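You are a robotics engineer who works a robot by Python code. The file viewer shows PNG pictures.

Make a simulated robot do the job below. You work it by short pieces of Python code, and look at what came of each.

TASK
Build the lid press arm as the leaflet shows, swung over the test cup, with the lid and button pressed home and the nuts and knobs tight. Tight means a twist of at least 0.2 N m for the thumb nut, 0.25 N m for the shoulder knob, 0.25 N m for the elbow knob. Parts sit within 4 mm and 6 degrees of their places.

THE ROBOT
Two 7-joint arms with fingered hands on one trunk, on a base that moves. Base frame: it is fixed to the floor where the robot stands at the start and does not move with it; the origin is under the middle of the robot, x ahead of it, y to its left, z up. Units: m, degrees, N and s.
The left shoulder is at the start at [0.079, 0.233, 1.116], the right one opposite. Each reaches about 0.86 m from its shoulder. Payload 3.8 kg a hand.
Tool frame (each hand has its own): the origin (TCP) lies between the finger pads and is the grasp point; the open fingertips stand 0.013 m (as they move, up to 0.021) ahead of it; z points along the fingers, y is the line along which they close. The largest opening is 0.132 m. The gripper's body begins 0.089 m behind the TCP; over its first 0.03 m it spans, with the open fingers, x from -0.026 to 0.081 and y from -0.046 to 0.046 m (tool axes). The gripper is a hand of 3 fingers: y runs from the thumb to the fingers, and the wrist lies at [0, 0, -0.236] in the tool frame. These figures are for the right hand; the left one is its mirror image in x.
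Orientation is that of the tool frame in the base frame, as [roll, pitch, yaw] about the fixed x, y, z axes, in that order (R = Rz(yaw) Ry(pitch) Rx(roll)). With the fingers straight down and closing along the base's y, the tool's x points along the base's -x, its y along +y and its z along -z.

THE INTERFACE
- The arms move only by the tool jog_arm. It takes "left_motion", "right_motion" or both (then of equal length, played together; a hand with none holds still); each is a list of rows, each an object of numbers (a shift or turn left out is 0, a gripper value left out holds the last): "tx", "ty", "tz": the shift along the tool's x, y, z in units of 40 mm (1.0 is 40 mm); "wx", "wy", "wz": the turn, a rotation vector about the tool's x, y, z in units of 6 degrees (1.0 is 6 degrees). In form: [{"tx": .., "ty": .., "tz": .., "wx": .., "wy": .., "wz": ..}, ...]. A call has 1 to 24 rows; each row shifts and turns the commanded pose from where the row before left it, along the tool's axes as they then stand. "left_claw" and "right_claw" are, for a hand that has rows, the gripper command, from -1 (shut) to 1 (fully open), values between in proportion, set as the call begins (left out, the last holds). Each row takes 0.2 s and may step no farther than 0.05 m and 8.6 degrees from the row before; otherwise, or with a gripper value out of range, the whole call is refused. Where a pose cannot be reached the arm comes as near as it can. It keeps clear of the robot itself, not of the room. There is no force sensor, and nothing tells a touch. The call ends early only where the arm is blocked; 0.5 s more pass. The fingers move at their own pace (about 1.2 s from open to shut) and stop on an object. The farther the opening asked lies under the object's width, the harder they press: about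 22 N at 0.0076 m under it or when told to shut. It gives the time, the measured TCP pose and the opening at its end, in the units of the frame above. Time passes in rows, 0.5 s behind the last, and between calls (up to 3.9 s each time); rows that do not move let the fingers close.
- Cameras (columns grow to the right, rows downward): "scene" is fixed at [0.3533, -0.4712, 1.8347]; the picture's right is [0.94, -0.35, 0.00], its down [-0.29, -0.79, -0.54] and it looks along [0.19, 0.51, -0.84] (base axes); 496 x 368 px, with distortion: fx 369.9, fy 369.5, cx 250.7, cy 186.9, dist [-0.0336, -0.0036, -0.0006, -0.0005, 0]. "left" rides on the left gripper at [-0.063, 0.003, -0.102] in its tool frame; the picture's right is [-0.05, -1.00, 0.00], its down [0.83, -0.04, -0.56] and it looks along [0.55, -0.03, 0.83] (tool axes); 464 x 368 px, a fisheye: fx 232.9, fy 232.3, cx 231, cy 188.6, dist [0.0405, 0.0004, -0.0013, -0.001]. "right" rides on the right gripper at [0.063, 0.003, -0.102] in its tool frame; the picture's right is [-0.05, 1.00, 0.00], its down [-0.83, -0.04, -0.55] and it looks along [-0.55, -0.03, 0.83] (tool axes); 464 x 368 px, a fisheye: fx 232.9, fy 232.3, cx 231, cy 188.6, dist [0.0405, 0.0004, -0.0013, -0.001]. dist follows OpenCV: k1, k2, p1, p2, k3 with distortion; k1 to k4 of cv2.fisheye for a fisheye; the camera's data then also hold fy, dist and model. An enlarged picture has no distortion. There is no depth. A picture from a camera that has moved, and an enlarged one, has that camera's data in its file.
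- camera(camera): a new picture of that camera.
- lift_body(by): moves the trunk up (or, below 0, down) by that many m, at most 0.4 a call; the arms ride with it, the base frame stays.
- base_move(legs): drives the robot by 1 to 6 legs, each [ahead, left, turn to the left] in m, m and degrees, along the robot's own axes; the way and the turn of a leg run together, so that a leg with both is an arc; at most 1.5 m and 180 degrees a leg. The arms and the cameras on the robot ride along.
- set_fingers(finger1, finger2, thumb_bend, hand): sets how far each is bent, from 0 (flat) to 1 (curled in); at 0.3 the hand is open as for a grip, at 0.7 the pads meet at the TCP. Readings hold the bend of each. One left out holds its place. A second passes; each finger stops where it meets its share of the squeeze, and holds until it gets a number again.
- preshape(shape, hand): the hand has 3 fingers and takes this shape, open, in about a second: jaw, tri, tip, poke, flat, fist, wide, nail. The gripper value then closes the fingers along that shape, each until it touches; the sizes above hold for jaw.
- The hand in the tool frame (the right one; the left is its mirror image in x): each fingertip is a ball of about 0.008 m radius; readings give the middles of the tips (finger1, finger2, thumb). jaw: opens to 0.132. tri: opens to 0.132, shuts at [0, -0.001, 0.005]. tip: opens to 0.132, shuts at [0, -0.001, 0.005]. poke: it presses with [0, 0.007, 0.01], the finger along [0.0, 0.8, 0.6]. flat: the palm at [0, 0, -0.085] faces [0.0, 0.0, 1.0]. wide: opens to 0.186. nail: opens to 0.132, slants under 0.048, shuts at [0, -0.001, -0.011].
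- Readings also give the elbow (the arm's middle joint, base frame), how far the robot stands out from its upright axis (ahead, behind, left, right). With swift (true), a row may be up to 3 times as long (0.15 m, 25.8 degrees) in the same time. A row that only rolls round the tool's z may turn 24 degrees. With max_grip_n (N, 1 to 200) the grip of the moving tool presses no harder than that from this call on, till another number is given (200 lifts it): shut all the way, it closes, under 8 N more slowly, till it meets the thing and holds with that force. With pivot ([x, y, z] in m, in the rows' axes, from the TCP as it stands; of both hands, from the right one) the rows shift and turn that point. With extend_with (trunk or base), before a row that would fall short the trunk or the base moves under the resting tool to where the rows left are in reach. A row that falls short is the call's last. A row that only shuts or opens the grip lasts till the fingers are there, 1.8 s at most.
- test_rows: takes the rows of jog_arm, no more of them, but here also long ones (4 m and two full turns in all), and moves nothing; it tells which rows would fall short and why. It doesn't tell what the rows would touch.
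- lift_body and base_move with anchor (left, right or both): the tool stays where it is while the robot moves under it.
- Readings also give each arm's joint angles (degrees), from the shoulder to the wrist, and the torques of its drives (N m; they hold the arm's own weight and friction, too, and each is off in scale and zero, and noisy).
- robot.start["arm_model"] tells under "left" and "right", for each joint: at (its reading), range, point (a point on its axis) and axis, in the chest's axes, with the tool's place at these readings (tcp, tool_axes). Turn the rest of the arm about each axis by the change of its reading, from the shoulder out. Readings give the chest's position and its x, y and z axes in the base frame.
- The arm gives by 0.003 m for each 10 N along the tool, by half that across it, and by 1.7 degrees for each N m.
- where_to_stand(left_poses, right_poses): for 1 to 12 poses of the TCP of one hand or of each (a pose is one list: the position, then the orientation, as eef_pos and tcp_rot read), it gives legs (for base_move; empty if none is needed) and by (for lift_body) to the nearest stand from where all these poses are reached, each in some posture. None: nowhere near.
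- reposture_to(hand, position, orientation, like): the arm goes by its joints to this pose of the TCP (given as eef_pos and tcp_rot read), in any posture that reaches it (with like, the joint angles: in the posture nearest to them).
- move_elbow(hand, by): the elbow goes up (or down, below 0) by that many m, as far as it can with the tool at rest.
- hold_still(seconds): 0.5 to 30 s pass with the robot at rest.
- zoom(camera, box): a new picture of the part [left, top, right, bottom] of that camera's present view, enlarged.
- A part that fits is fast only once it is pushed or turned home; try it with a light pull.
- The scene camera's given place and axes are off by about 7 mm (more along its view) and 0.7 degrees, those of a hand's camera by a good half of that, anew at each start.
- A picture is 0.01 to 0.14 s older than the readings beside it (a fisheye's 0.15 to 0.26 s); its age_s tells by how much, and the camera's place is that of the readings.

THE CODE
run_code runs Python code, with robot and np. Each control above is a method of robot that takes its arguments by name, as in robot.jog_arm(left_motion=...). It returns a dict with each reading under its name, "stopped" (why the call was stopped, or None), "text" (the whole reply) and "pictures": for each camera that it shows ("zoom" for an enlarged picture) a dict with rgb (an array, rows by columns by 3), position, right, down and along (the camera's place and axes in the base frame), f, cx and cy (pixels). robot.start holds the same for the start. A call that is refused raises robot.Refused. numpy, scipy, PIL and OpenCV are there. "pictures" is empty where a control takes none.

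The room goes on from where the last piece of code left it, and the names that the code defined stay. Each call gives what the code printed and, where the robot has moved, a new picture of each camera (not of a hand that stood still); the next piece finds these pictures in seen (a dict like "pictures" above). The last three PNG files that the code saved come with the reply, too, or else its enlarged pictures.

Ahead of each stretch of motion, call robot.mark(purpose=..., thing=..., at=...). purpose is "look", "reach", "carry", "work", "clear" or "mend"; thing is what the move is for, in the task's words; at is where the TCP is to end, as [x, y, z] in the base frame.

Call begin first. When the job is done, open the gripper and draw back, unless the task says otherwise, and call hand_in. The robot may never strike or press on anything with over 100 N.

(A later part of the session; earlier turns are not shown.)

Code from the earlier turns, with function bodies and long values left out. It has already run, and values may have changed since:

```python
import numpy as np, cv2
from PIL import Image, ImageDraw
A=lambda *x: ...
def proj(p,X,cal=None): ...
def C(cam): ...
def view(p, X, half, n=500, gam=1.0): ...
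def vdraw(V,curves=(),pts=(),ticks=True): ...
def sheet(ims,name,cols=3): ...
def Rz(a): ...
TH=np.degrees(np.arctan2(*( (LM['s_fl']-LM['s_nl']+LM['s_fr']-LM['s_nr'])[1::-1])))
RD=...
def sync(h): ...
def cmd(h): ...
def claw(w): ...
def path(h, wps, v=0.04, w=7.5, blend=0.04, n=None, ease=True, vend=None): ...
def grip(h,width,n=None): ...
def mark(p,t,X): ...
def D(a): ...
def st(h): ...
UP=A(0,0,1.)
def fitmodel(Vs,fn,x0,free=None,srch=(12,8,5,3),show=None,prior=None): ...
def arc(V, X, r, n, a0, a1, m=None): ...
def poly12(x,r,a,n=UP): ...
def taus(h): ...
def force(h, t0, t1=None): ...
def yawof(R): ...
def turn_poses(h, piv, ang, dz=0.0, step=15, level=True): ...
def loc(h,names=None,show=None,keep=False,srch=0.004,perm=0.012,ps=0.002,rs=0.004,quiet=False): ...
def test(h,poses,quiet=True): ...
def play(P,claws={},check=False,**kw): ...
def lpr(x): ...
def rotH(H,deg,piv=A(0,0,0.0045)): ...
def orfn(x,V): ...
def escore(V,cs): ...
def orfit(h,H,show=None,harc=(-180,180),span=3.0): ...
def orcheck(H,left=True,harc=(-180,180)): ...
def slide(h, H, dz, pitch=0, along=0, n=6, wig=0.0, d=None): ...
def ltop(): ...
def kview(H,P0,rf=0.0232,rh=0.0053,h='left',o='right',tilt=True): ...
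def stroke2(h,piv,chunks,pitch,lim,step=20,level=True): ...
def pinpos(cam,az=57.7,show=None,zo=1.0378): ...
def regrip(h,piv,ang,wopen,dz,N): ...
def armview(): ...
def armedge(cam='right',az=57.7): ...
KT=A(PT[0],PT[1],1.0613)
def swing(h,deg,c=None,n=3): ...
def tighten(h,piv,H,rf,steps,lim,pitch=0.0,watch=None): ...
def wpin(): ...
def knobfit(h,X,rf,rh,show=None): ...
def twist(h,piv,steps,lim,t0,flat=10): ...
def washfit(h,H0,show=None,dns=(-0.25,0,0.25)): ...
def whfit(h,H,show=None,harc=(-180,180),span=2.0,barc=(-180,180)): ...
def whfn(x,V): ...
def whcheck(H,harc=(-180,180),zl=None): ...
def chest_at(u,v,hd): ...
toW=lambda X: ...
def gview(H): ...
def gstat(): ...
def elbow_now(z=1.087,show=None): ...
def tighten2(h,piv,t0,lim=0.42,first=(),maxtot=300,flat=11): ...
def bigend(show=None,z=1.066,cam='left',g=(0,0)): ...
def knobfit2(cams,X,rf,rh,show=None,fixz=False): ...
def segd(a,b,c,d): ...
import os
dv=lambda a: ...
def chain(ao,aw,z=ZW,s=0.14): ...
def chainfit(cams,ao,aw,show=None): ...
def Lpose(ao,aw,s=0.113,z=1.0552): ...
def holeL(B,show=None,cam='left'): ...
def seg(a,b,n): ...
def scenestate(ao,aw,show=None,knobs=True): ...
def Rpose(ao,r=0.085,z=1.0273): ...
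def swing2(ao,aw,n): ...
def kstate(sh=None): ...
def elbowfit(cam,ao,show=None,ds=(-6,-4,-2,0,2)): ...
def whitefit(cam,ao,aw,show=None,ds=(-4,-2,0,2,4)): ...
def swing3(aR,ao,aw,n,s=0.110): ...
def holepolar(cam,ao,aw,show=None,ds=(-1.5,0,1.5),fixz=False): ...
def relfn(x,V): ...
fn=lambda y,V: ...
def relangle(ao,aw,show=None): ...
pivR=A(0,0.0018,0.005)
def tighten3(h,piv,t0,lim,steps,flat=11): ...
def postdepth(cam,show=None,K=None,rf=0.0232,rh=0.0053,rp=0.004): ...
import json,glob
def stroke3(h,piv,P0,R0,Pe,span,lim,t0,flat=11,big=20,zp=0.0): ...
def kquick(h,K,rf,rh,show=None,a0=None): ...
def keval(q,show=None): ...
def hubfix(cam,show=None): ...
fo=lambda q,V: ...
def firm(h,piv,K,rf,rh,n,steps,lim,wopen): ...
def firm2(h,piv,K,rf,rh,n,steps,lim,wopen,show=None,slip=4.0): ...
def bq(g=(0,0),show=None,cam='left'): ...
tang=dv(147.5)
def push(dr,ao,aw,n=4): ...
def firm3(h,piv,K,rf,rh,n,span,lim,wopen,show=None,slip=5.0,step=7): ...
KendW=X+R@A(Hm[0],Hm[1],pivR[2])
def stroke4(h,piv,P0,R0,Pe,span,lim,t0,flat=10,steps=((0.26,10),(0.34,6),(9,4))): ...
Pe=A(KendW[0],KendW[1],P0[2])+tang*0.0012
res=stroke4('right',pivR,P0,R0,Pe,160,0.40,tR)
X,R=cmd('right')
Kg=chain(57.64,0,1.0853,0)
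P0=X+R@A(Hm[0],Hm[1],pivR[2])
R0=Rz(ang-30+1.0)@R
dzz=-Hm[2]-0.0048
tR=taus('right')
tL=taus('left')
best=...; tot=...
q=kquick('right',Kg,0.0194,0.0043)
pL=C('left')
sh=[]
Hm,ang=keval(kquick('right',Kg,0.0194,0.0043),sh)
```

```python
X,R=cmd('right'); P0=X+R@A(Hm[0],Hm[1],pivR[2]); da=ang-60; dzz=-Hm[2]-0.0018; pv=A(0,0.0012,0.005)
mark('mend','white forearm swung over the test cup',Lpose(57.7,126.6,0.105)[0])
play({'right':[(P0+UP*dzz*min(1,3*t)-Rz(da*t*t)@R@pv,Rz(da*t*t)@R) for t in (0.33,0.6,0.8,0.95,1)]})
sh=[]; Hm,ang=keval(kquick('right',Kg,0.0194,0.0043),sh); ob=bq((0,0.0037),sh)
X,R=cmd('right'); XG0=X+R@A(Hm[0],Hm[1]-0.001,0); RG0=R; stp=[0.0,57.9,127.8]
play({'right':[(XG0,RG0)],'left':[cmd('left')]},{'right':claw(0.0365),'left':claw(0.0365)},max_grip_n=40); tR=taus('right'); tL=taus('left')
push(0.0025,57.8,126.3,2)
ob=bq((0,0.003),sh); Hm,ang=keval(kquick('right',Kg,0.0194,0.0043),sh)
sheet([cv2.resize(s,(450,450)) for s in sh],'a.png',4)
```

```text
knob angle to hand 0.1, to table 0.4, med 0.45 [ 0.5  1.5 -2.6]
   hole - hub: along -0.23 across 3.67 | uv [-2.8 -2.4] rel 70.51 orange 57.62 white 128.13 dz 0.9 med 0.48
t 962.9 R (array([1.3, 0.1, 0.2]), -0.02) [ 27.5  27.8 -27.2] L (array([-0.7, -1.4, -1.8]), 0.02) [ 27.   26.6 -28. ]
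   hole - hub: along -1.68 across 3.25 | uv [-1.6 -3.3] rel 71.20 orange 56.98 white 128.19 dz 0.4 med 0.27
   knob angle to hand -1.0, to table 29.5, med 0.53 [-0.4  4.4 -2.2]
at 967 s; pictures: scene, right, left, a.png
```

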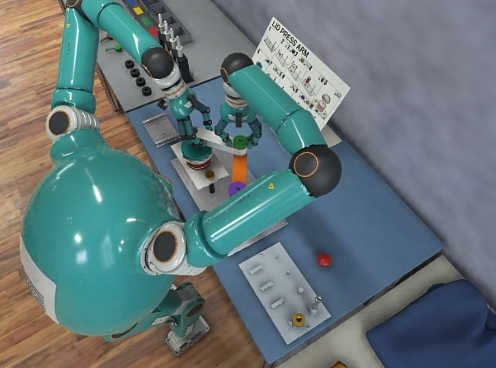

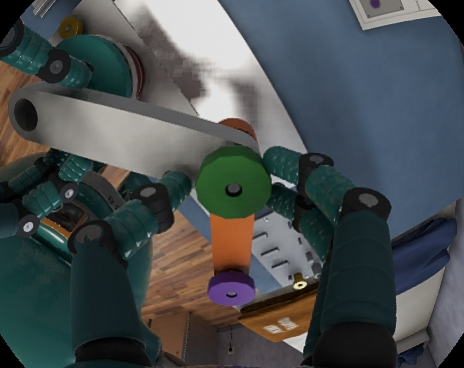

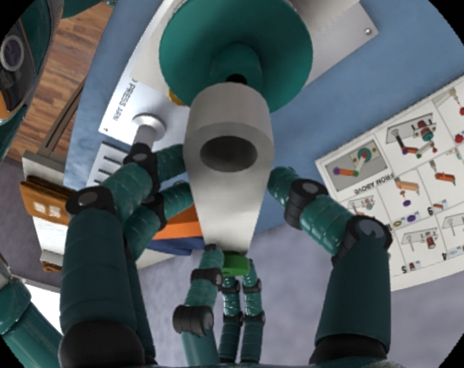

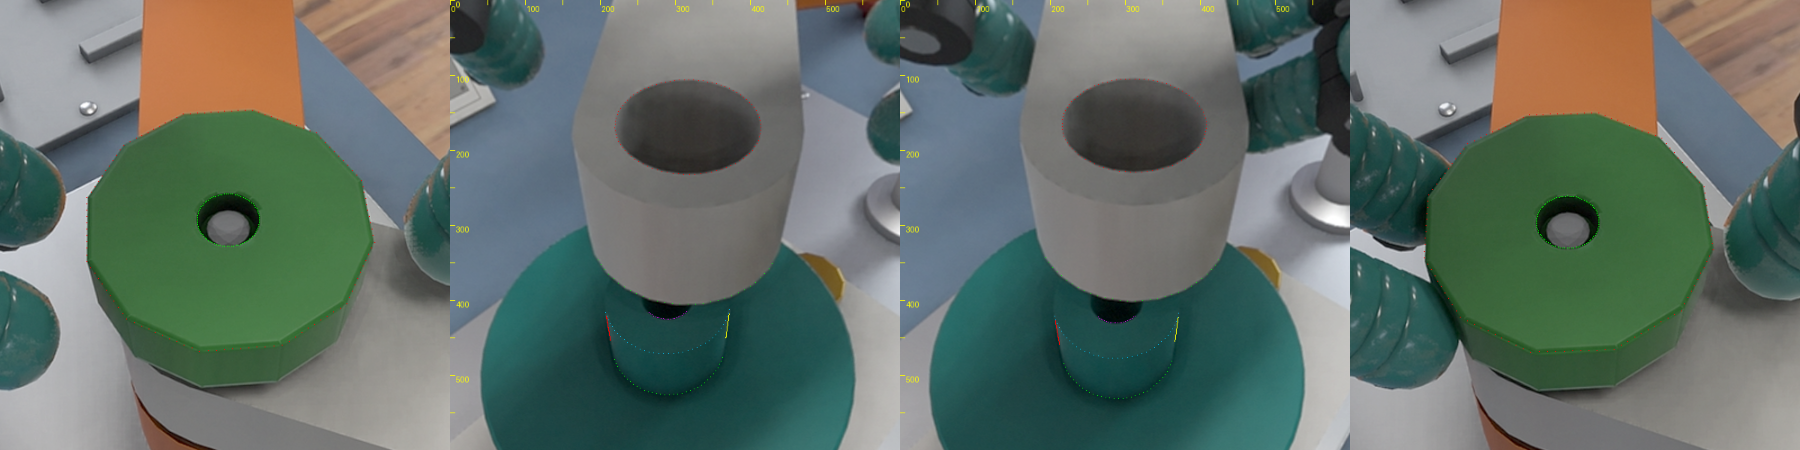

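```python
push(0.005,57.8,125.0,2)
sh=[]; ob=bq((0,0.001),sh); sheet(sh,'a.png',4)
```

```text
t 971.9 R (array([ 1.7, -1.3,  1.1]), -0.03) [ 28.5  27.8 -27.2] L (array([-1.3, -1.3, -1.9]), -0.02) [ 27.5  26.6 -28. ]
   hole - hub: along 0.29 across -0.03 | uv [-0.2  0.3] rel 68.73 orange 57.82 white 126.55 dz 0.3 med 0.51
at 972 s; pictures: scene, right, a.png
```

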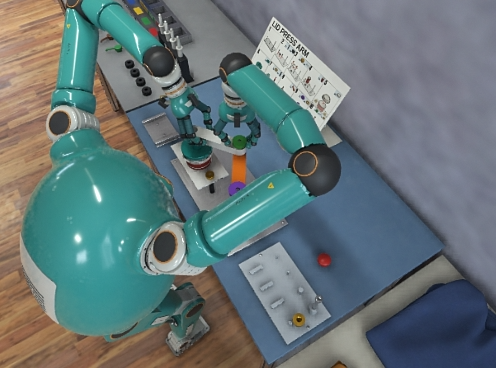

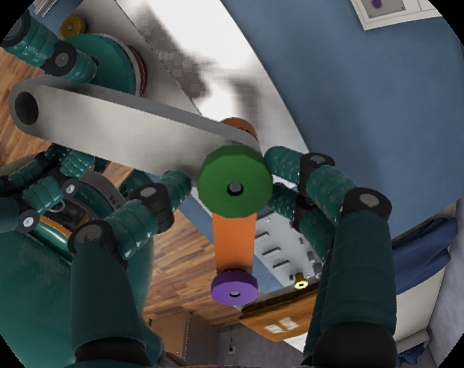

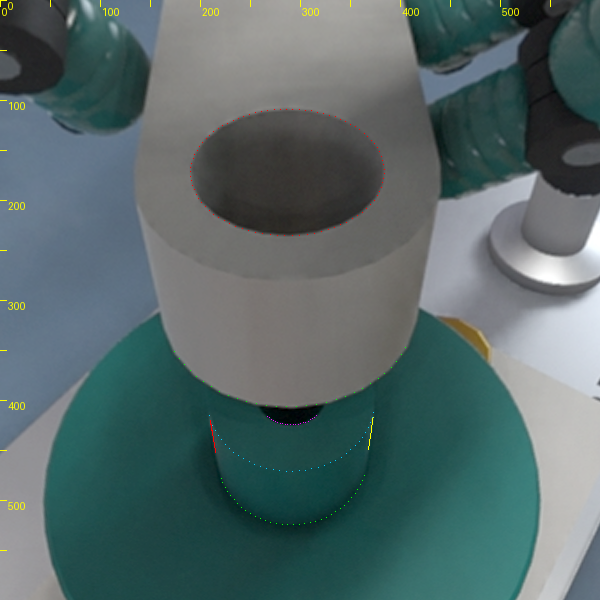

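```python
play({'right':[(XG0+tang*0.002,RG0)]*3,'left':[Lpose(57.8,126.2,0.105)]*3},{'right':claw(0.056),'left':claw(0.05)})
sh=[]; Hm,ang=keval(kquick('right',Kg,0.0194,0.0043),sh); ob=bq((0,0),sh); Kp,ap=knobfit2(['scene'],KT,0.0232,0.0053,sh,fixz=True)
Rk=D(90+ap+0.8); Xk=KT-Rk@A(0,pivR[1],-0.0035)
sync('right'); x0,r0=cmd('right')
Pr=path('right',[(A(x0[0],x0[1],1.112),None),(A(Xk[0],Xk[1],1.105),Rk),(Xk+UP*0.003,Rk)],v=0.028,w=8,blend=0.02)
test('right',Pr); mark('work','shoulder knob',Xk)
play({'right':Pr},{'right':claw(0.062)}); st('right')
Hm,ang=keval(kquick('right',KT,0.0232,0.0053),sh); postdepth('right',sh); scenestate(57.7,126.6,sh)
sheet([cv2.resize(s,(450,450)) for s in sh],'a.png',4)
```

```text
knob angle to hand 1.5, to table 1.9, med 0.49 [ 0.4  3.  -2.9]
   hole - hub: along 0.69 across -0.09 | uv [-0.3  0.6] rel 68.47 orange 57.99 white 126.46 dz -0.9 med 0.48
   knob top [ 0.4938 -0.0828  1.0613] angle to table 7.4 med 0.35
right t 979.8 uvz [ 0.493  -0.0857  1.0635] rpy [180.    0.1  98.3] | meas-cmd mm [ 1.  -2.4  2.7] deg [-0.08 -0.03  0.15] | w 0.0618
   q [142.6, 83.1, -76.2, 136.9, 130.8, -91.4, 89.5] tau [11.35, -1.23, 2.59, -4.11, -0.11, 0.08, -0.01] elbow [ 0.516 -0.383  1.273] tips [[12.8, 38.7, 5.5], [-11.5, 38.7, 5.4], [0.4, -39.8, 4.0]]
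   knob angle to hand -0.9, to table 7.4, med 0.28 [1.9 0.3 2.9]
    right knob top z 1.0606, post top 2.02 mm below it, r 3.97 med 0.78
   orange 61.28 (r 141.5) white 130.91 (r 138.7) green angle 0.0, rel. orange 28.7, rel. white 19.1 | elbow [0.5618 0.0411] hole [0.471  0.1459] med 0.30 1.20
at 980 s; pictures: scene, right, left, a.png
```

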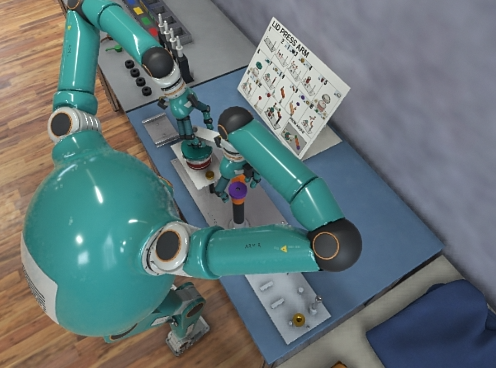

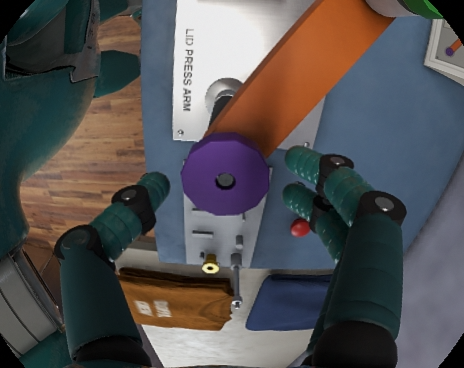

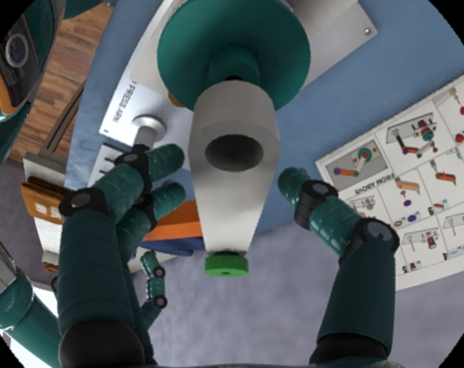

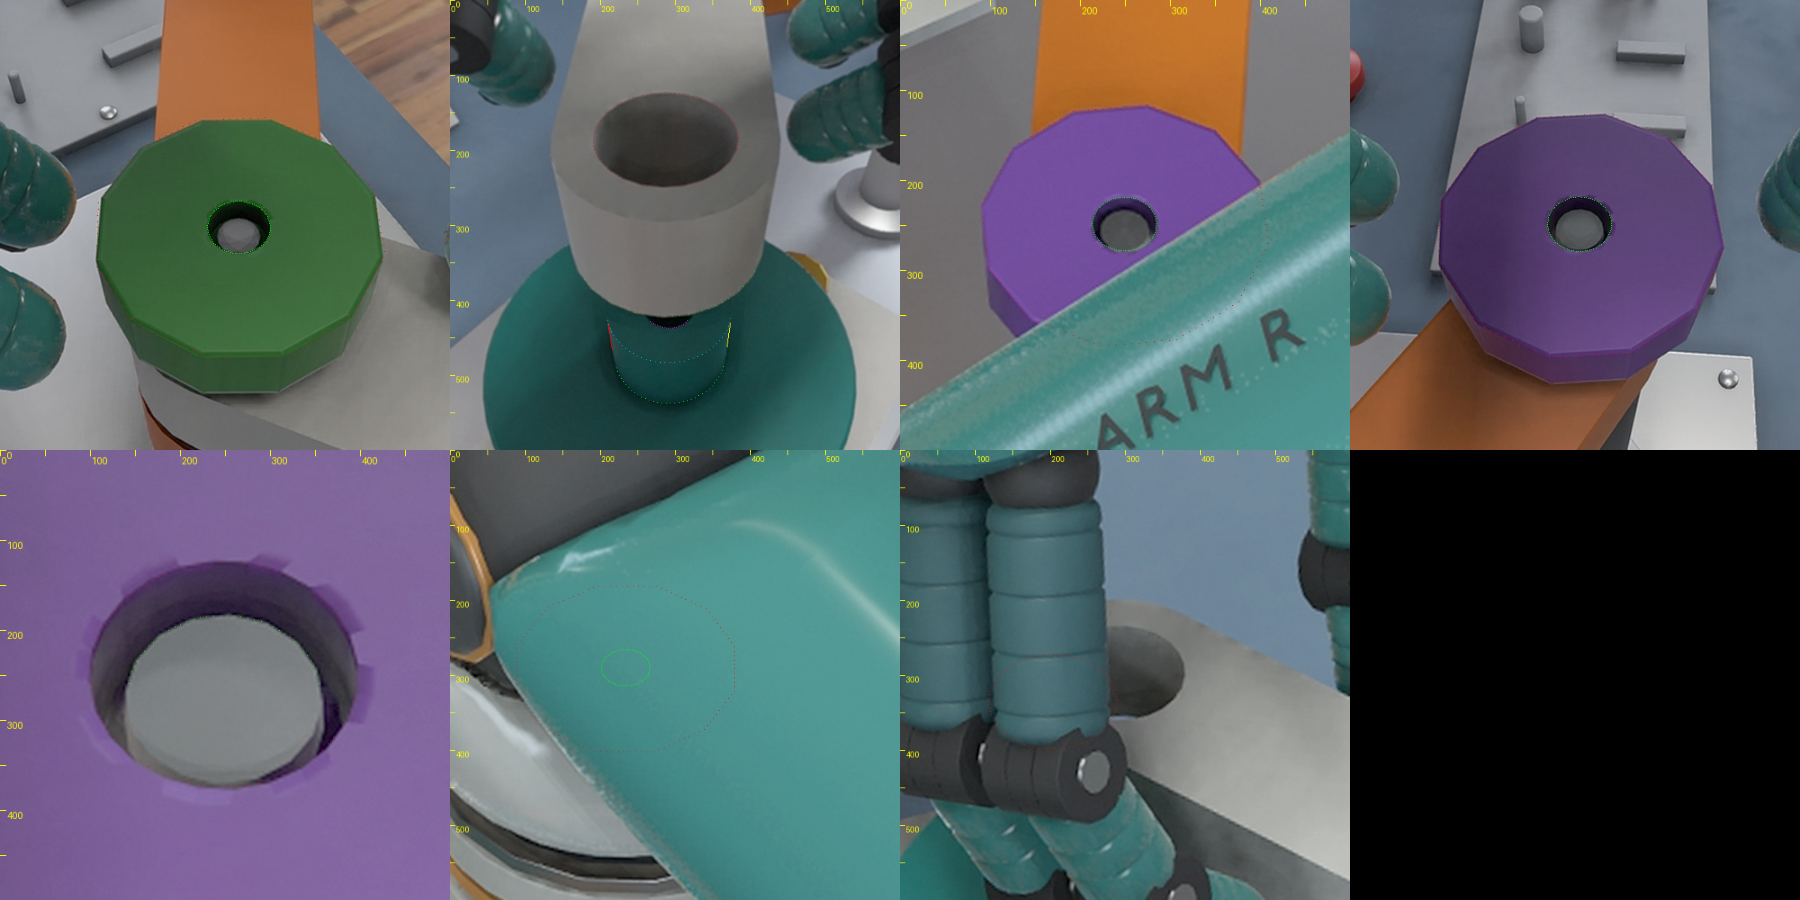

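```python
X,R=cmd('right'); P0=X+R@A(Hm[0],Hm[1],pivR[2])+UP*(-Hm[2]-0.0040); R0=Rz(ang+0.8)@R
play({'right':[(P0-R0@pivR,R0)]*2},{'right':claw(0.055)})
sh=[]; Hm,ang=keval(kquick('right',KT,0.0232,0.0053),sh); ob=bq((0,0),sh)
sheet([cv2.resize(s,(450,450)) for s in sh],'a.png',4)
```

```text
knob angle to hand -0.7, to table 7.7, med 0.28 [ 0.1  1.8 -6.3]
   hole - hub: along 0.73 across -0.09 | uv [-0.4  0.6] rel 68.44 orange 58.01 white 126.45 dz -0.8 med 0.47
at 981 s; pictures: scene, right, a.png
```

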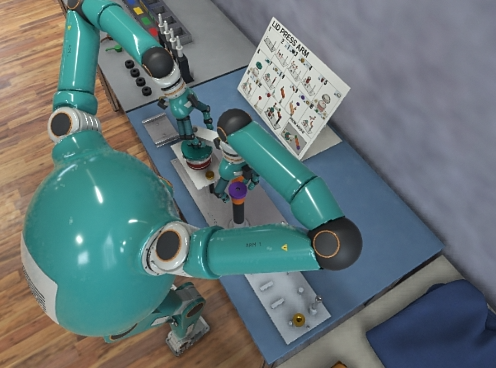

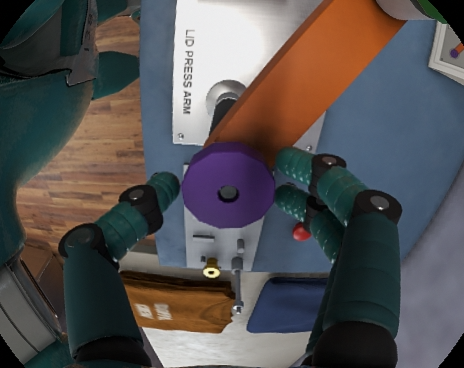

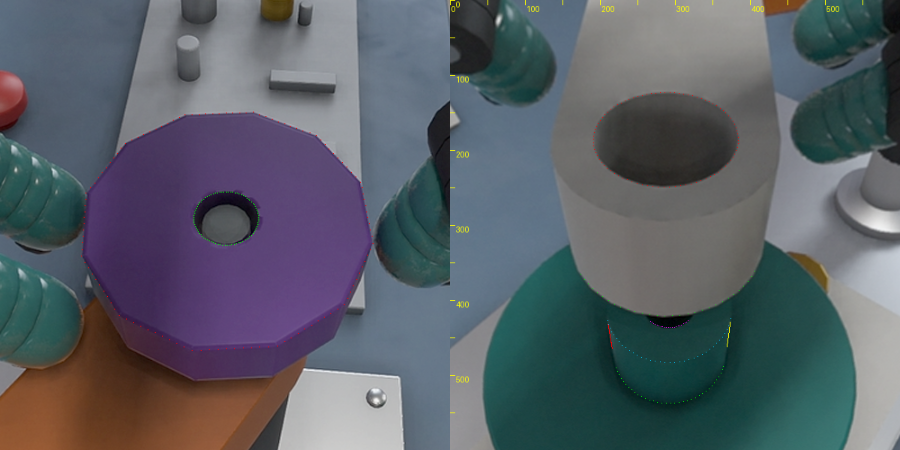

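```python
X,R=cmd('right'); play({'right':[(X+UP*0.002,R)]}); tL=taus('left')
sh=[]; Hm,ang=firm3('right',pivR,KT,0.0232,0.0053,22,30,0.40,0.06,sh,slip=4.0,step=5)
ob=bq((0,0),sh); Kp,ap=knobfit2(['scene'],KT,0.0232,0.0053,sh,fixz=True)
sheet([cv2.resize(s,(400,400)) for s in sh],'a.png',4)
```

```text
982.7 0.04 [[0.0115, 0.0268, 0.005], [-0.0115, 0.0287, 0.0044], [0.0009, -0.0275, 0.0039]] [-0.28 -0.03 -0.06]
   knob angle to hand 0.2, to table 8.6, med 0.31 [ 0.1  1.9 -5.5]
t 983.2 turned 4 j7 94.1 twist 0.35 [-0.3 -2.3 -0.3] w 0.04 [ 26.8  28.7 -27.5] | L [-0.4  0.4  1.5] [ 32.2  32.9 -35.1]
   knob angle to hand 1.7, to table 6.4, med 0.32 [-0.4  1.8 -5.2]
t 983.6 turned 6 j7 95.6 twist 0.44 [-0.4 -2.9  1.1] w 0.04 [ 26.8  28.7 -27.5] | L [-0.3  0.5  1. ] [ 32.2  32.9 -35.1]
   knob angle to hand 4.0, to table 7.2, med 0.27 [-0.3  1.9 -5.6]
tight
   knob angle to hand 2.9, to table 7.4, med 0.30 [-0.8  1.6 -5.5]
   hole - hub: along 0.67 across -0.10 | uv [-0.3  0.6] rel 68.47 orange 57.98 white 126.46 dz -0.8 med 0.28
   knob top [ 0.4938 -0.0829  1.0613] angle to table 7.9 med 0.34
at 986 s; pictures: scene, right, a.png
```

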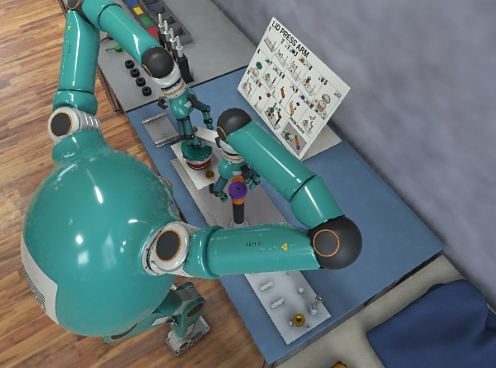

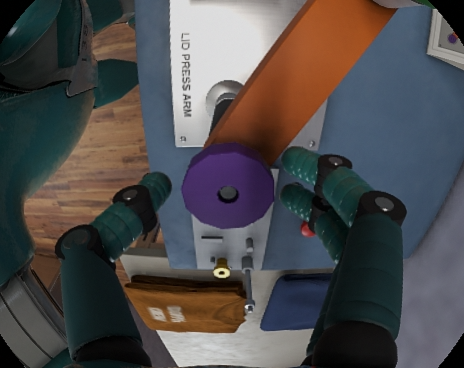

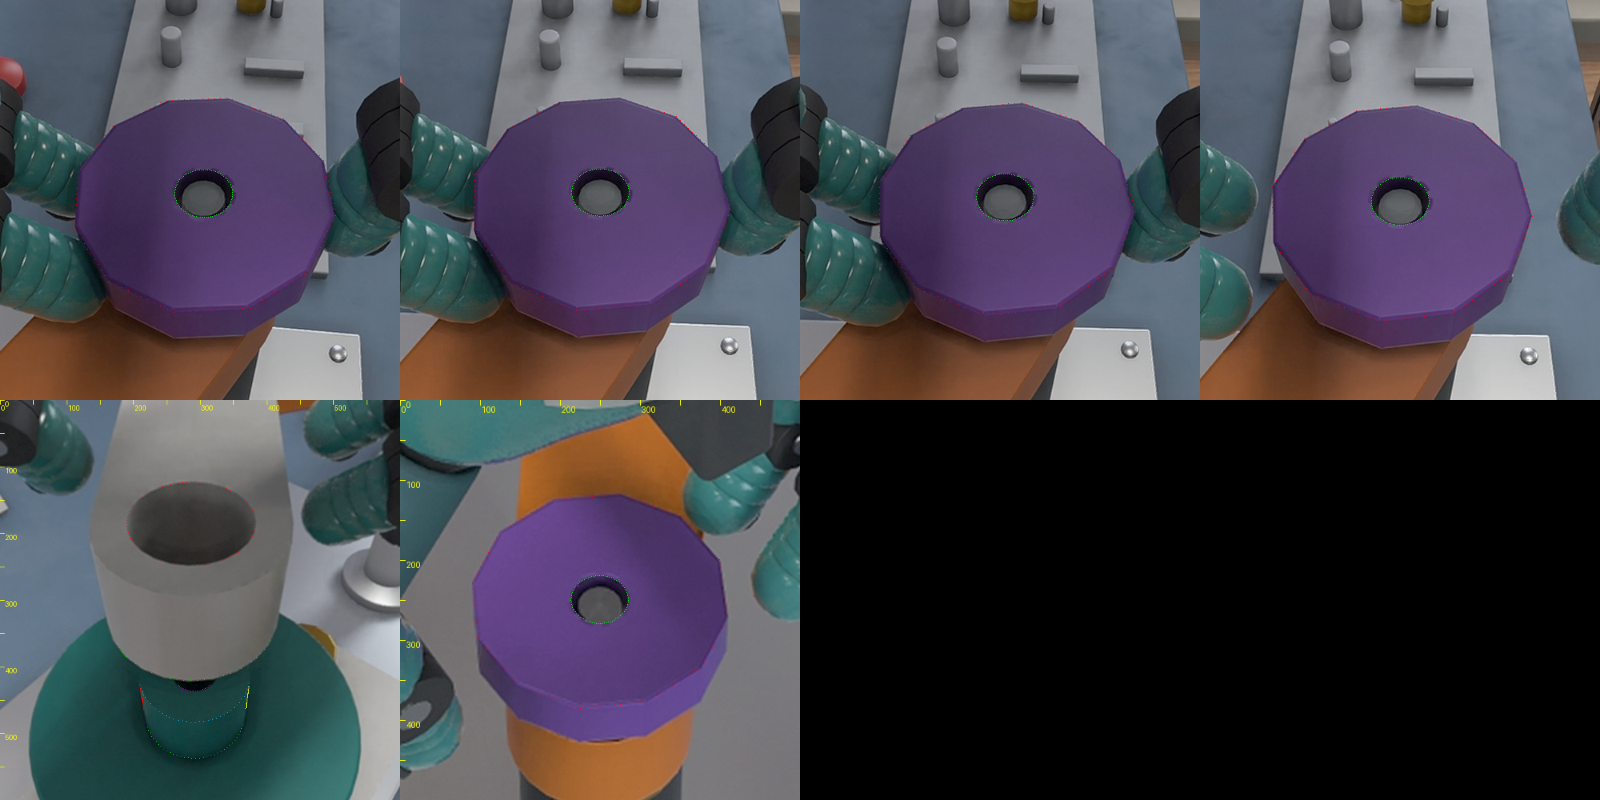

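```python
def loadp(f):
    j=json.load(open(f.replace('.png','.json'))); p={k:(A(v) if isinstance(v,list) else v) for k,v in j.items()}; p['rgb']=np.array(Image.open(f).convert('RGB')); return p
cand=[]
zs=sorted(glob.glob('pics/*_zoom.json'),key=lambda f:int(os.path.basename(f).split('_')[0]))
alljs=sorted(glob.glob('pics/*.json'),key=lambda f:int(os.path.basename(f).split('_')[0]))
lastfull={}
for f in alljs:
    j=json.load(open(f)); nm=os.path.basename(f).split('_')[1][:-5]
    if nm in('left','right'): lastfull[nm]=A(j['position']); continue
    if nm!='zoom': continue
    o=A(j['position']); d=KT-o; D_=np.linalg.norm(d)
    if not 0.10<D_<0.14: continue
    if np.degrees(np.arccos(d@A(j['along'])/D_))>5: continue
    cam=min(lastfull,key=lambda k:np.linalg.norm(lastfull[k]-o))
    cand.append((int(os.path.basename(f).split('_')[0]),cam,round(j['f']),o))
print(len(cand)); print([(c[0],c[1][0],c[2]) for c in cand])
```

```text
code299:13: RuntimeWarning: invalid value encountered in arccos
  if np.degrees(np.arccos(d@A(j['along'])/D_))>5: continue
227
[(2368, 'r', 1233), (2369, 'r', 1731), (2370, 'r', 1731), (2371, 'r', 1731), (2372, 'r', 1731), (2373, 'r', 1731), (2374, 'r', 1731), (2375, 'r', 1731), (2376, 'r', 1731), (2377, 'r', 932), (2378, 'r', 1731), (2379, 'r', 1731), (2380, 'r', 1194), (2381, 'r', 1731), (2382, 'r', 1245), (2400, 'r', 817), (2408, 'r', 1104), (2409, 'r', 1731), (2410, 'r', 1731), (2411, 'r', 1731), (2412, 'r', 1731), (2413, 'r', 1731), (2414, 'r', 1731), (2415, 'r', 1731), (2416, 'r', 1731), (2417, 'r', 935), (2418, 'r', 1731), (2419, 'r', 1579), (2420, 'r', 1731), (2422, 'r', 817), (3018, 'r', 1731), (3019, 'r', 1731), (3020, 'r', 1731), (3021, 'r', 1731), (3022, 'r', 1731), (3023, 'r', 1661), (3024, 'r', 1731), (3025, 'r', 1731), (3027, 'r',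 840), (3035, 'r', 784), (3108, 'l', 985), (3109, 'l', 1731), (3110, 'l', 1731), (3111, 'l', 1731), (3112, 'l', 1731), (3113, 'l', 1731), (3114, 'l', 1731), (3115, 'l', 1731), (3116, 'l', 1039), (3117, 'l', 1731), (3118, 'l', 1731), (3130, 'l', 575), (3138, 'l', 952), (3139, 'l', 1731), (3140, 'l', 1731), (3141, 'l', 1731), (3142, 'l', 1731), (3143, 'l', 1731), (3144, 'l', 1731), (3145, 'l', 1731), (3146, 'l', 1009), (3147, 'l', 1731), (3148, 'l', 1668), (3160, 'l', 575), (3168, 'l', 1731), (3169, 'l', 1731), (3170, 'l', 1731), (3171, 'l', 1731), (3172, 'l', 1731), (3173, 'l', 1731), (3174, 'l', 1288), (3175, 'l', 1731), (3176, 'l', 332), (3177, 'l', 1731), (3178, 'l', 1648), (3179, 'l', 1731), (3180, 'l', 1288), (3192, 'l', 571), (3201, 'l', 782), (3207, 'l', 999), (3208, 'l', 1731), (3209, 'l', 1731), (3210, 'l', 1731), (3211, 'l', 1731), (3212, 'l', 1731), (3213, 'l', 1731), (3214, 'l', 1731), (3215, 'l', 996), (3216, 'l', 1731), (3217, 'l', 1642), (3229, 'l', 580), (3234, 'l', 1731), (3235, 'l', 1731), (3236, 'l', 1731), (3237, 'l', 1731), (3238, 'l', 1731), (3239, 'l', 1731), (3240, 'l', 1254), (3241, 'l', 1731), (3242, 'l', 330), (3243, 'l', 1731), (3244, 'l', 1633), (3245, 'l', 1731), (3246, 'l', 1307), (3258, 'l', 567), (3283, 'l', 1731), (3284, 'l', 1731), (3285, 'l', 1731), (3286, 'l', 1731), (3287, 'l', 1731), (3288, 'l', 1731), (3289, 'l', 1262), (3290, 'l', 1731), (3291, 'l', 331), (3292, 'l', 1731), (3293, 'l', 1618), (3294, 'l', 1731), (3295, 'l', 1282), (3307, 'l', 574), (3311, 'l', 765), (3411, 'l', 1731), (3412, 'l', 1731), (3413, 'l', 1731), (3414, 'l', 1731), (3415, 'l', 1731), (3416, 'l', 1731), (3417, 'l', 1245), (3418, 'l', 1731), (3419, 'l', 331), (3420, 'l', 1731), (3421, 'l', 1618), (3422, 'l', 1731), (3423, 'l', 1298), (3435, 'l', 574), (3536,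 'l', 581), (3639, 'r', 503), (3644, 'r', 503), (3646, 'r', 576), (3650, 'r', 576), (3663, 'r', 576), (3677, 'r', 576), (3691, 'r', 576), (3716, 'r', 929), (3717, 'r', 1731), (3718, 'r', 1731), (3719, 'r', 1731), (3720, 'r', 1731), (3721, 'r', 1731), (3722, 'r', 1731), (3723, 'r', 1731), (3724, 'r', 1084), (3725, 'r', 1731), (3726, 'r', 1633), (3730, 'r', 518), (3734, 'r', 498), (3748, 'r', 1731), (3749, 'r', 1731), (3750, 'r', 1731), (3751, 'r', 1731), (3752, 'r', 1731), (3753, 'r', 1731), (3754, 'r', 318), (3755, 'r', 1731), (3756, 'r', 1621), (3757, 'r', 1731), (3758, 'r', 1731), (3763, 'r', 503), (3765, 'r', 586), (3769, 'r', 1731), (3770, 'r', 1731), (3771, 'r', 1731), (3772, 'r', 1731), (3773, 'r', 318), (3774, 'r', 1731), (3776, 'r', 606), (3801, 'r', 623), (3811, 'r', 619), (3827, 'r', 617), (3852, 'r', 721), (3942, 'l', 1731), (3943, 'l', 1731), (3944, 'l', 1731), (3945, 'l', 1731), (3946, 'l', 1630), (3947, 'l', 1731), (3948, 'l', 1603), (3950, 'l', 623), (3956, 'l', 606), (5094, 'r', 644), (5113, 'r', 624), (5125, 'r', 570), (5127, 'r', 1731), (5135, 'r', 572), (5142, 'r', 627), (5159, 'r', 622), (5161, 'r', 568), (5163, 'r', 1731), (5176, 'r', 619), (5182, 'r', 630), (5185, 'r', 625), (5188, 'r', 627), (5191, 'r', 640), (5194, 'r', 636), (5197, 'r', 631), (5213, 'r', 1731), (5214, 'r', 1731), (5215, 'r', 1731), (5216, 'r', 1731), (5218, 'r', 317), (5223, 'r', 617), (5226, 'r', 613), (5229, 'r', 610), (5232, 'r', 586), (5235, 'r', 614), (5249, 'r', 616), (5254, 'r', 610), (5257, 'r', 611), (5260, 'r', 616), (5264, 'r', 612), (5423, 'r', 635), (5425, 'r', 581), (5427, 'r', 1731), (5435, 'r', 609), (5442, 'r', 619), (5445, 'r', 613), (5448, 'r', 609), (5452, 'r', 618)]
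at 986 s; pictures: none, as the robot has not moved
```

```python
byidx={int(os.path.basename(f).split('_')[0]):f.replace('.json','.png') for f in zs}
def depth_of(p,K,rf=0.0232,rh=0.0053,rp=0.004,show=None,lab=''):
    V0=view(p,K,rf*1.6,n=500,gam=0.7); f0=lambda x,V:[poly12(x[:3],rf,np.degrees(x[3]),UP),arc(V,x[:3],rh,UP,-180,180)]
    x,m=max([fitmodel([V0],f0,[*(K+UP*dz),np.radians(a)],srch=(22,14,8,5,3)) for dz in (-0.002,0.002) for a in (0,10,20)],key=lambda r:escore(V0,f0(r[0],V0)))
    V=view(p,x[:3],0.009,n=300,gam=0.6)
    fn=lambda y,V:[arc(V,A(y[0],y[1],x[2]),y[4],UP,-180,180,120),arc(V,A(y[0],y[1],x[2]-y[2]),y[3],UP,75,285,90)]
    y,m2=max([fitmodel([V],fn,[x[0],x[1],d,rp,rh],srch=(10,6,4,3)) for d in (0.0015,0.0025,0.0035)],key=lambda r:escore(V,fn(r[0],V)))
    if show is not None:
        I=Image.fromarray(vdraw(V,fn(y,V),ticks=False)); ImageDraw.Draw(I).text((3,3),lab+' %.2f'%(y[2]*1000),fill=(255,255,0)); show.append(np.array(I))
    return y[2]*1000,y[3]*1000,y[4]*1000,(np.degrees(x[3])-TH)%30,m,m2
sh=[]
for c in cand:
    if c[0]>=3250 and 480<c[2]<800:
        p=loadp(byidx[c[0]]); p['cam']=c[1]
        try: r=depth_of(p,KT,show=sh,lab=str(c[0])); print(c[0],c[1][0],'depth %.2f rp %.2f rh %.2f angle %.1f med %.2f %.2f'%r)
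        except Exception as e: print(c[0],'fail',e)
sheet([cv2.resize(s,(200,200)) for s in sh],'a.png',9)
```

```text
3258 l depth 3.54 rp 3.87 rh 5.30 angle 23.4 med 0.46 0.57
3307 l depth 3.94 rp 3.97 rh 5.31 angle 23.8 med 0.29 0.49
numpy/_core/fromnumeric.py:3860: RuntimeWarning: Mean of empty slice.
  return _methods._mean(a, axis=axis, dtype=dtype,
numpy/_core/_methods.py:144: RuntimeWarning: invalid value encountered in scalar divide
  ret = ret.dtype.type(ret / rcount)
3311 l depth 1.50 rp 4.00 rh 5.30 angle 19.1 med nan nan
3435 l depth 2.56 rp 4.02 rh 5.31 angle 22.9 med 0.28 0.34
3536 l depth 1.91 rp 4.01 rh 5.32 angle 21.6 med 0.28 0.42
3639 r depth 2.06 rp 4.02 rh 5.33 angle 21.7 med 0.25 0.27
3644 r depth 2.03 rp 4.00 rh 5.33 angle 21.7 med 0.28 0.48
3646 r depth 2.11 rp 4.03 rh 5.35 angle 21.7 med 0.24 0.33
3650 r depth 1.97 rp 4.01 rh 5.35 angle 24.1 med 0.28 0.43
3663 r depth 1.90 rp 4.02 rh 5.32 angle 2.5 med 0.40 0.44
3677 r depth 1.83 rp 4.01 rh 5.33 angle 13.3 med 0.23 0.26
3691 r depth 1.68 rp 3.96 rh 5.32 angle 25.0 med 0.29 0.26
3730 r depth 1.50 rp 4.00 rh 5.30 angle 19.1 med nan nan
3734 r depth 1.76 rp 4.02 rh 5.33 angle 23.5 med 0.29 0.28
3763 r depth 1.95 rp 4.00 rh 5.32 angle 23.8 med 0.26 0.34
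3765 r depth 1.96 rp 4.01 rh 5.33 angle 23.6 med 0.26 0.28
3776 r depth 1.97 rp 4.02 rh 5.34 angle 23.7 med 0.27 0.28
3801 r depth 1.80 rp 4.00 rh 5.34 angle 24.4 med 0.25 0.37
3811 r depth 1.67 rp 4.01 rh 5.33 angle 9.9 med 0.25 0.28
3827 r depth 1.69 rp 4.04 rh 5.34 angle 14.6 med 0.32 0.27
3852 r depth 4.37 rp 4.37 rh 5.32 angle 24.2 med 0.94 0.94
3950 l depth 1.90 rp 4.09 rh 5.37 angle 23.8 med 0.57 0.35
3956 l depth 1.59 rp 4.10 rh 5.36 angle 23.5 med 0.55 0.26
5094 r depth 1.97 rp 4.00 rh 5.34 angle 4.3 med 0.27 0.27
5113 r depth 2.00 rp 4.08 rh 5.41 angle 29.7 med 0.55 0.28
5125 r depth 1.91 rp 4.05 rh 5.41 angle 29.6 med 0.55 0.26
5135 r depth 1.98 rp 4.07 rh 5.40 angle 29.5 med 0.53 0.34
5142 r depth 1.95 rp 4.01 rh 5.34 angle 1.7 med 0.30 0.42
5159 r depth 1.90 rp 4.05 rh 5.40 angle 10.7 med 0.60 0.31
5161 r depth 1.88 rp 4.06 rh 5.39 angle 10.7 med 0.65 0.27
5176 r depth 1.92 rp 4.01 rh 5.33 angle 11.8 med 0.37 0.29
5182 r depth 1.68 rp 4.02 rh 5.35 angle 10.4 med 0.34 0.26
5185 r depth 1.73 rp 4.07 rh 5.39 angle 8.6 med 0.70 0.27
5188 r depth 1.65 rp 4.04 rh 5.39 angle 10.3 med 0.74 0.26
5191 r depth 1.81 rp 4.07 rh 5.39 angle 10.7 med 0.59 0.26
5194 r depth 1.70 rp 4.07 rh 5.40 angle 11.5 med 0.51 0.26
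5197 r depth 1.94 rp 4.02 rh 5.34 angle 11.8 med 0.28 0.26
5223 r depth 1.69 rp 4.06 rh 5.40 angle 11.9 med 0.64 0.25
5226 r depth 1.71 rp 4.08 rh 5.40 angle 10.0 med 0.56 0.26
5229 r depth 1.70 rp 4.07 rh 5.40 angle 10.0 med 0.53 0.25
5232 r depth 1.79 rp 4.08 rh 5.41 angle 13.8 med 0.57 0.26
5235 r depth 1.78 rp 4.01 rh 5.34 angle 16.2 med 0.26 0.26
5249 r depth 1.96 rp 4.06 rh 5.40 angle 16.4 med 0.57 0.28
5254 r depth 1.69 rp 4.06 rh 5.39 angle 16.4 med 0.61 0.26
5257 r depth 1.68 rp 4.07 rh 5.40 angle 16.2 med 0.53 0.27
5260 r depth 1.66 rp 4.05 rh 5.40 angle 15.9 med 0.55 0.25
5264 r depth 1.92 rp 4.01 rh 5.34 angle 16.3 med 0.31 0.27
5423 r depth 1.97 rp 4.01 rh 5.33 angle 7.4 med 0.27 0.26
5425 r depth 2.00 rp 4.03 rh 5.33 angle 7.4 med 0.27 0.25
5435 r depth 1.95 rp 4.01 rh 5.33 angle 7.6 med 0.32 0.27
5442 r depth 1.71 rp 4.01 rh 5.34 angle 7.5 med 0.29 0.26
5445 r depth 1.73 rp 4.03 rh 5.34 angle 6.1 med 0.28 0.25
5448 r depth 1.72 rp 4.01 rh 5.33 angle 6.3 med 0.25 0.25
5452 r depth 1.94 rp 4.00 rh 5.34 angle 7.4 med 0.34 0.26
at 986 s; pictures: a.png
```

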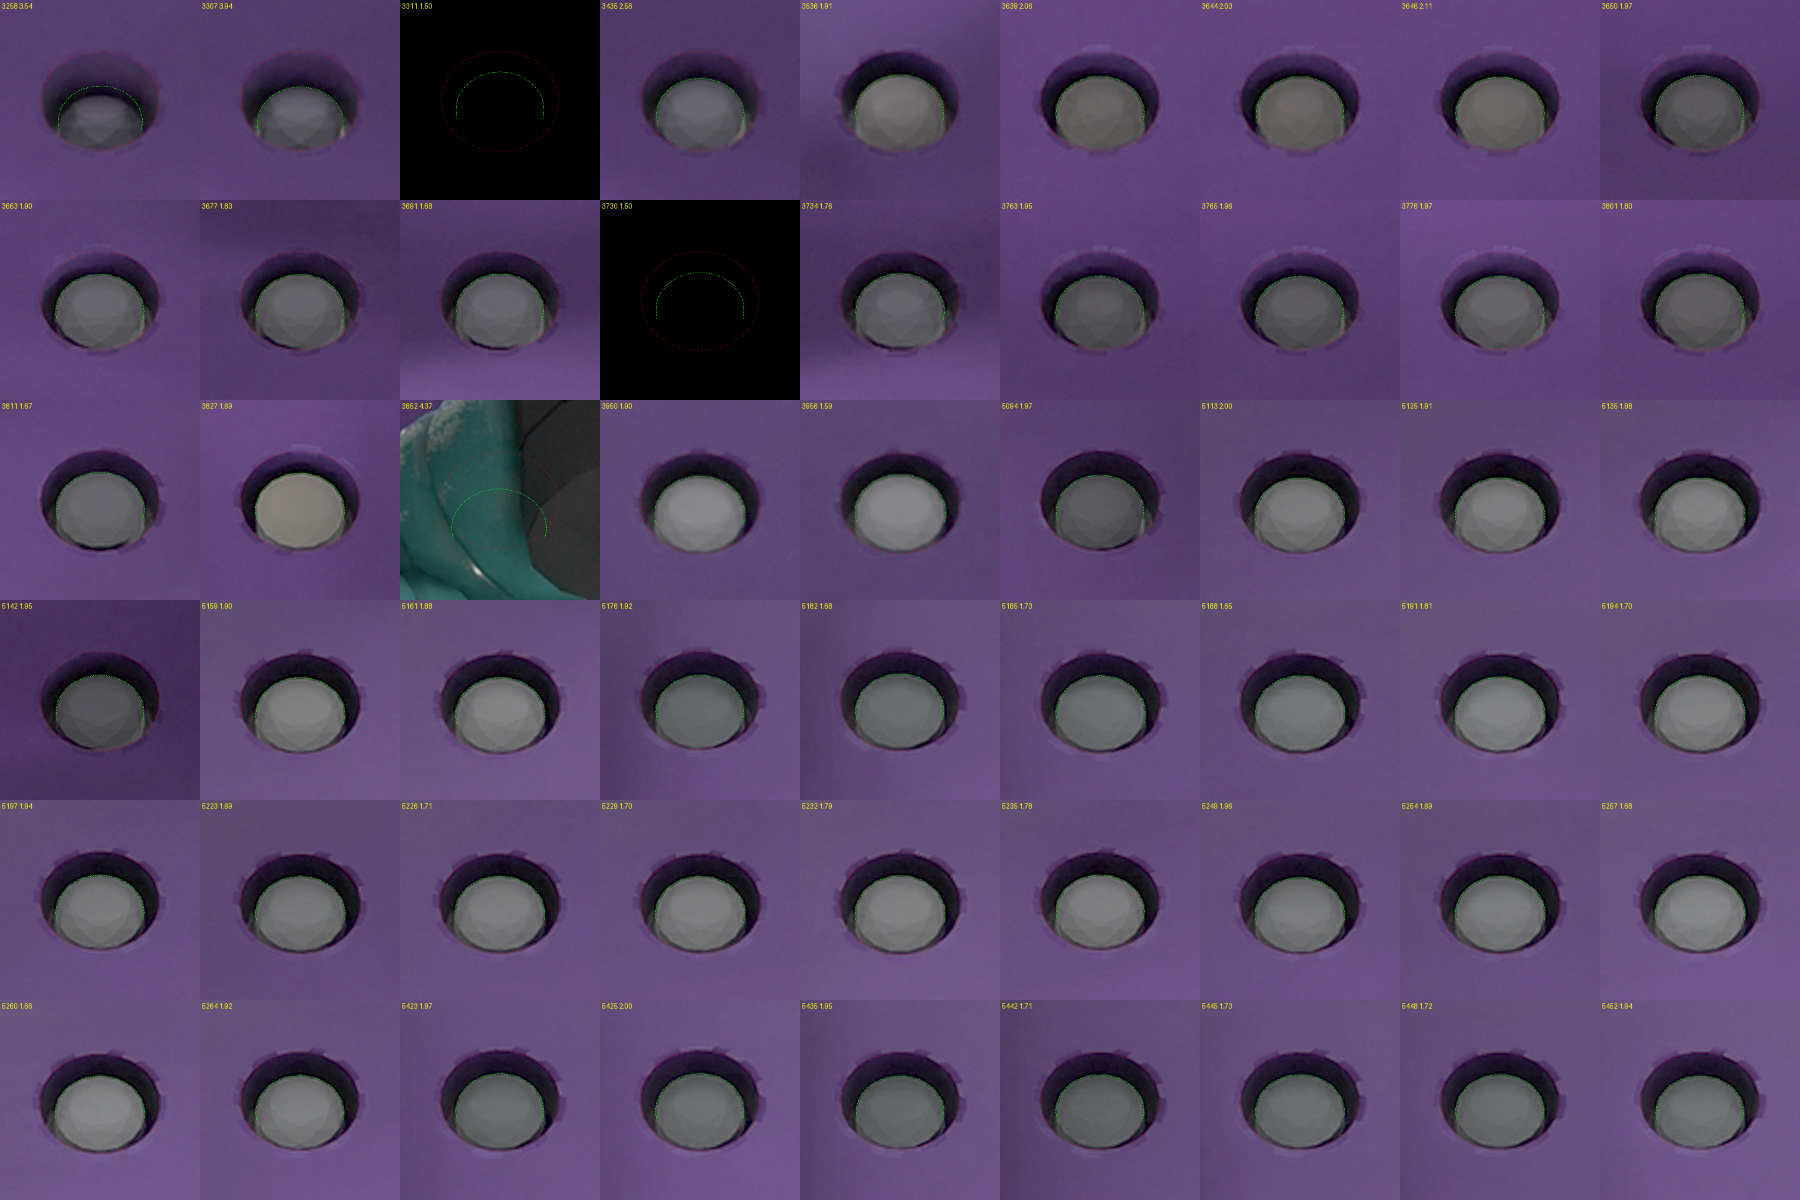

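```python
os_=A(C('scene')['position']); rows=[]
for f in zs:
    i=int(os.path.basename(f).split('_')[0])
    if i<3300: continue
    j=json.load(open(f)); o=A(j['position'])
    if np.linalg.norm(o-os_)>0.01: continue
    d=(KT-o)/np.linalg.norm(KT-o)
    if np.degrees(np.arccos(min(1,d@A(j['along'])/np.linalg.norm(j['along']))))>0.6 or j['f']<2500: continue
    p=loadp(byidx[i]); p['cam']='scene'
    V=view(p,KT,0.037,n=500,gam=0.7)
    f0=lambda x,V:[poly12(x[:3],0.0232,np.degrees(x[3]),UP),arc(V,x[:3],0.0053,UP,-180,180)]
    x,m=max([fitmodel([V],f0,[*KT,np.radians(a)],free=[0,0,1,1],srch=(8,5,3)) for a in (0,7.5,15,22.5)],key=lambda r:escore(V,f0(r[0],V)))
    try: r=depth_of(p,KT)
    except Exception: r=[np.nan]*6
    print(i,round(j['f']),'z %.3f mm angle %.1f med %.2f score %.0f | depth %.2f rp %.2f'%((x[2]-KT[2])*1000,(np.degrees(x[3])-TH)%30,m,escore(V,f0(x,V)),r[0],r[1]))
```

```text
at 986 s; pictures: none, as the robot has not moved
```

```python
for f in zs:
    i=int(os.path.basename(f).split('_')[0])
    if i<3300: continue
    j=json.load(open(f)); o=A(j['position'])
    if np.linalg.norm(o-os_)>0.01: continue
    p=loadp(byidx[i]); p['cam']='scene'; u=proj(p,KT); H_,W_=p['rgb'].shape[:2]
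    if not(abs(u[0]-W_/2)<40 and abs(u[1]-H_/2)<40) or j['f']<1800: continue
    V=view(p,KT,0.037,n=500,gam=0.7)
    f0=lambda x,V:[poly12(x[:3],0.0232,np.degrees(x[3]),UP),arc(V,x[:3],0.0053,UP,-180,180)]
    x,m=max([fitmodel([V],f0,[*KT,np.radians(a)],free=[0,0,1,1],srch=(8,5,3)) for a in (0,7.5,15,22.5)],key=lambda r:escore(V,f0(r[0],V)))
    try: r=depth_of(p,KT)
    except Exception: r=[np.nan]*6
    print(i,round(j['f']),'z %.3f mm angle %.1f med %.2f score %.0f | depth %.2f rp %.2f'%((x[2]-KT[2])*1000,(np.degrees(x[3])-TH)%30,m,escore(V,f0(x,V)),r[0],r[1]))
```

```text
4898 3751 z 0.166 mm angle 30.0 med 0.25 score 38 | depth 2.03 rp 4.10
4914 3751 z 0.190 mm angle 2.9 med 0.45 score 37 | depth 2.04 rp 4.09
4936 3751 z 0.180 mm angle 3.0 med 0.43 score 37 | depth 2.04 rp 4.10
4974 3751 z -0.031 mm angle 8.9 med 0.26 score 36 | depth 1.83 rp 4.07
4991 3751 z 0.026 mm angle 20.3 med 0.27 score 36 | depth 1.95 rp 4.08
5009 3751 z 0.074 mm angle 8.1 med 0.38 score 36 | depth 1.96 rp 4.08
5018 3751 z 0.130 mm angle 4.4 med 0.38 score 36 | depth 2.00 rp 4.06
5057 3751 z 0.216 mm angle 4.8 med 0.37 score 36 | depth 2.12 rp 4.08
5086 3751 z 0.233 mm angle 3.8 med 0.44 score 36 | depth 2.09 rp 4.08
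5129 3751 z 0.211 mm angle 28.8 med 0.34 score 33 | depth 2.03 rp 4.10
5131 5679 z 0.294 mm angle 29.1 med 0.33 score 34 | depth 2.00 rp 4.09
5133 3526 z 0.319 mm angle 29.2 med 0.49 score 32 | depth 2.03 rp 4.10
5266 3751 z 0.213 mm angle 16.3 med 0.26 score 32 | depth 2.03 rp 4.11
5304 3751 z 0.259 mm angle 18.3 med 0.30 score 34 | depth 2.04 rp 4.09
5334 3751 z 0.239 mm angle 28.0 med 0.49 score 31 | depth 2.07 rp 4.07
5348 3751 z 0.153 mm angle 29.6 med 0.28 score 37 | depth 2.03 rp 4.09
5372 3751 z 0.184 mm angle 5.8 med 0.36 score 37 | depth 2.03 rp 4.07
5393 3751 z 0.215 mm angle 4.9 med 0.45 score 36 | depth 2.06 rp 4.09
5417 3751 z 0.263 mm angle 5.1 med 0.49 score 34 | depth 2.08 rp 4.10
5456 3751 z 0.170 mm angle 4.5 med 0.47 score 33 | depth 2.01 rp 4.10
at 986 s; pictures: none, as the robot has not moved
```

```python
pivL=A(0,0.0012,0.004)
loc('left'); sync('left'); x0,r0=cmd('left')
Kg=chain(57.9,0,1.0853,0); RgL=D(241.9); XgL=Kg-RgL@A(0,pivL[1],-0.001)
Pl=path('left',[(x0+UP*0.03-r0[:,2]*0.015,r0),(A(XgL[0],XgL[1],1.113),RgL),(XgL+UP*0.004,RgL)],v=0.022,w=8,blend=0.015)
X,R=cmd('right'); P0=X+R@A(Hm[0],Hm[1],pivR[2])+UP*0.0012; da=ang+150+0.8; n=8
Pr=[(P0-Rz(da*(i/n))@R@pivR,Rz(da*(i/n))@R) for i in range(1,n+1)]
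print(len(Pl),yawof(Pr[-1][1])); test('left',Pl); test('right',Pr)
mark('work','shoulder knob, elbow held',XgL)
play({'left':Pl,'right':Pr},{'left':claw(0.056),'right':claw(0.06)})
st('left'); st('right')
sh=[]; HmL,angL=keval(kquick('left',Kg,0.0194,0.0043),sh); Hm,ang=keval(kquick('right',KT,0.0232,0.0053),sh)
sheet([cv2.resize(s,(450,450)) for s in sh],'a.png',4)
```

```text
loc left corr [-1.1 -0.9  1.1] [ 0.07  0.05 -0.  ] sd [0.3 0.3 0.3] s_fl:0.0 s_nr:0.0 hub:0.1 
14 -111.74485890620994
left t 988.8 uvz [0.5707 0.0334 1.0897] rpy [-179.7    0.  -118.2] | meas-cmd mm [ 1.5 -1.6  1.4] deg [-0.11 -0.27 -0.09] | w 0.0551
   q [143.1, 35.4, -77.3, 91.0, -58.8, 93.5, 48.1] tau [12.55, 6.58, 6.39, -1.98, -0.06, -0.09, 0.04] elbow [0.472 0.318 1.29 ] tips [[-11.9, 35.8, 5.3], [11.9, 36.3, 4.6], [0.0, -37.2, 3.6]]
right t 988.8 uvz [ 0.4955 -0.0839  1.0584] rpy [-179.5    0.1 -111.4] | meas-cmd mm [ 1.9 -1.1  1.2] deg [-0.14 -0.49  0.3 ] | w 0.0596
   q [123.3, 78.6, -54.2, 136.9, 128.1, -99.1, -53.8] tau [12.42, 1.06, 2.36, -3.67, 0.02, -0.11, -0.03] elbow [ 0.55  -0.371  1.229] tips [[11.8, 37.1, 4.7], [-11.5, 38.7, 4.9], [-0.6, -38.4, 3.7]]
   knob angle to hand -2.7, to table 29.1, med 0.26 [-0.5  2.7  6.2]
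   knob angle to hand -1.2, to table 7.4, med 0.29 [ 0.3  3.4 -3.9]
at 989 s; pictures: scene, right, left, a.png
```

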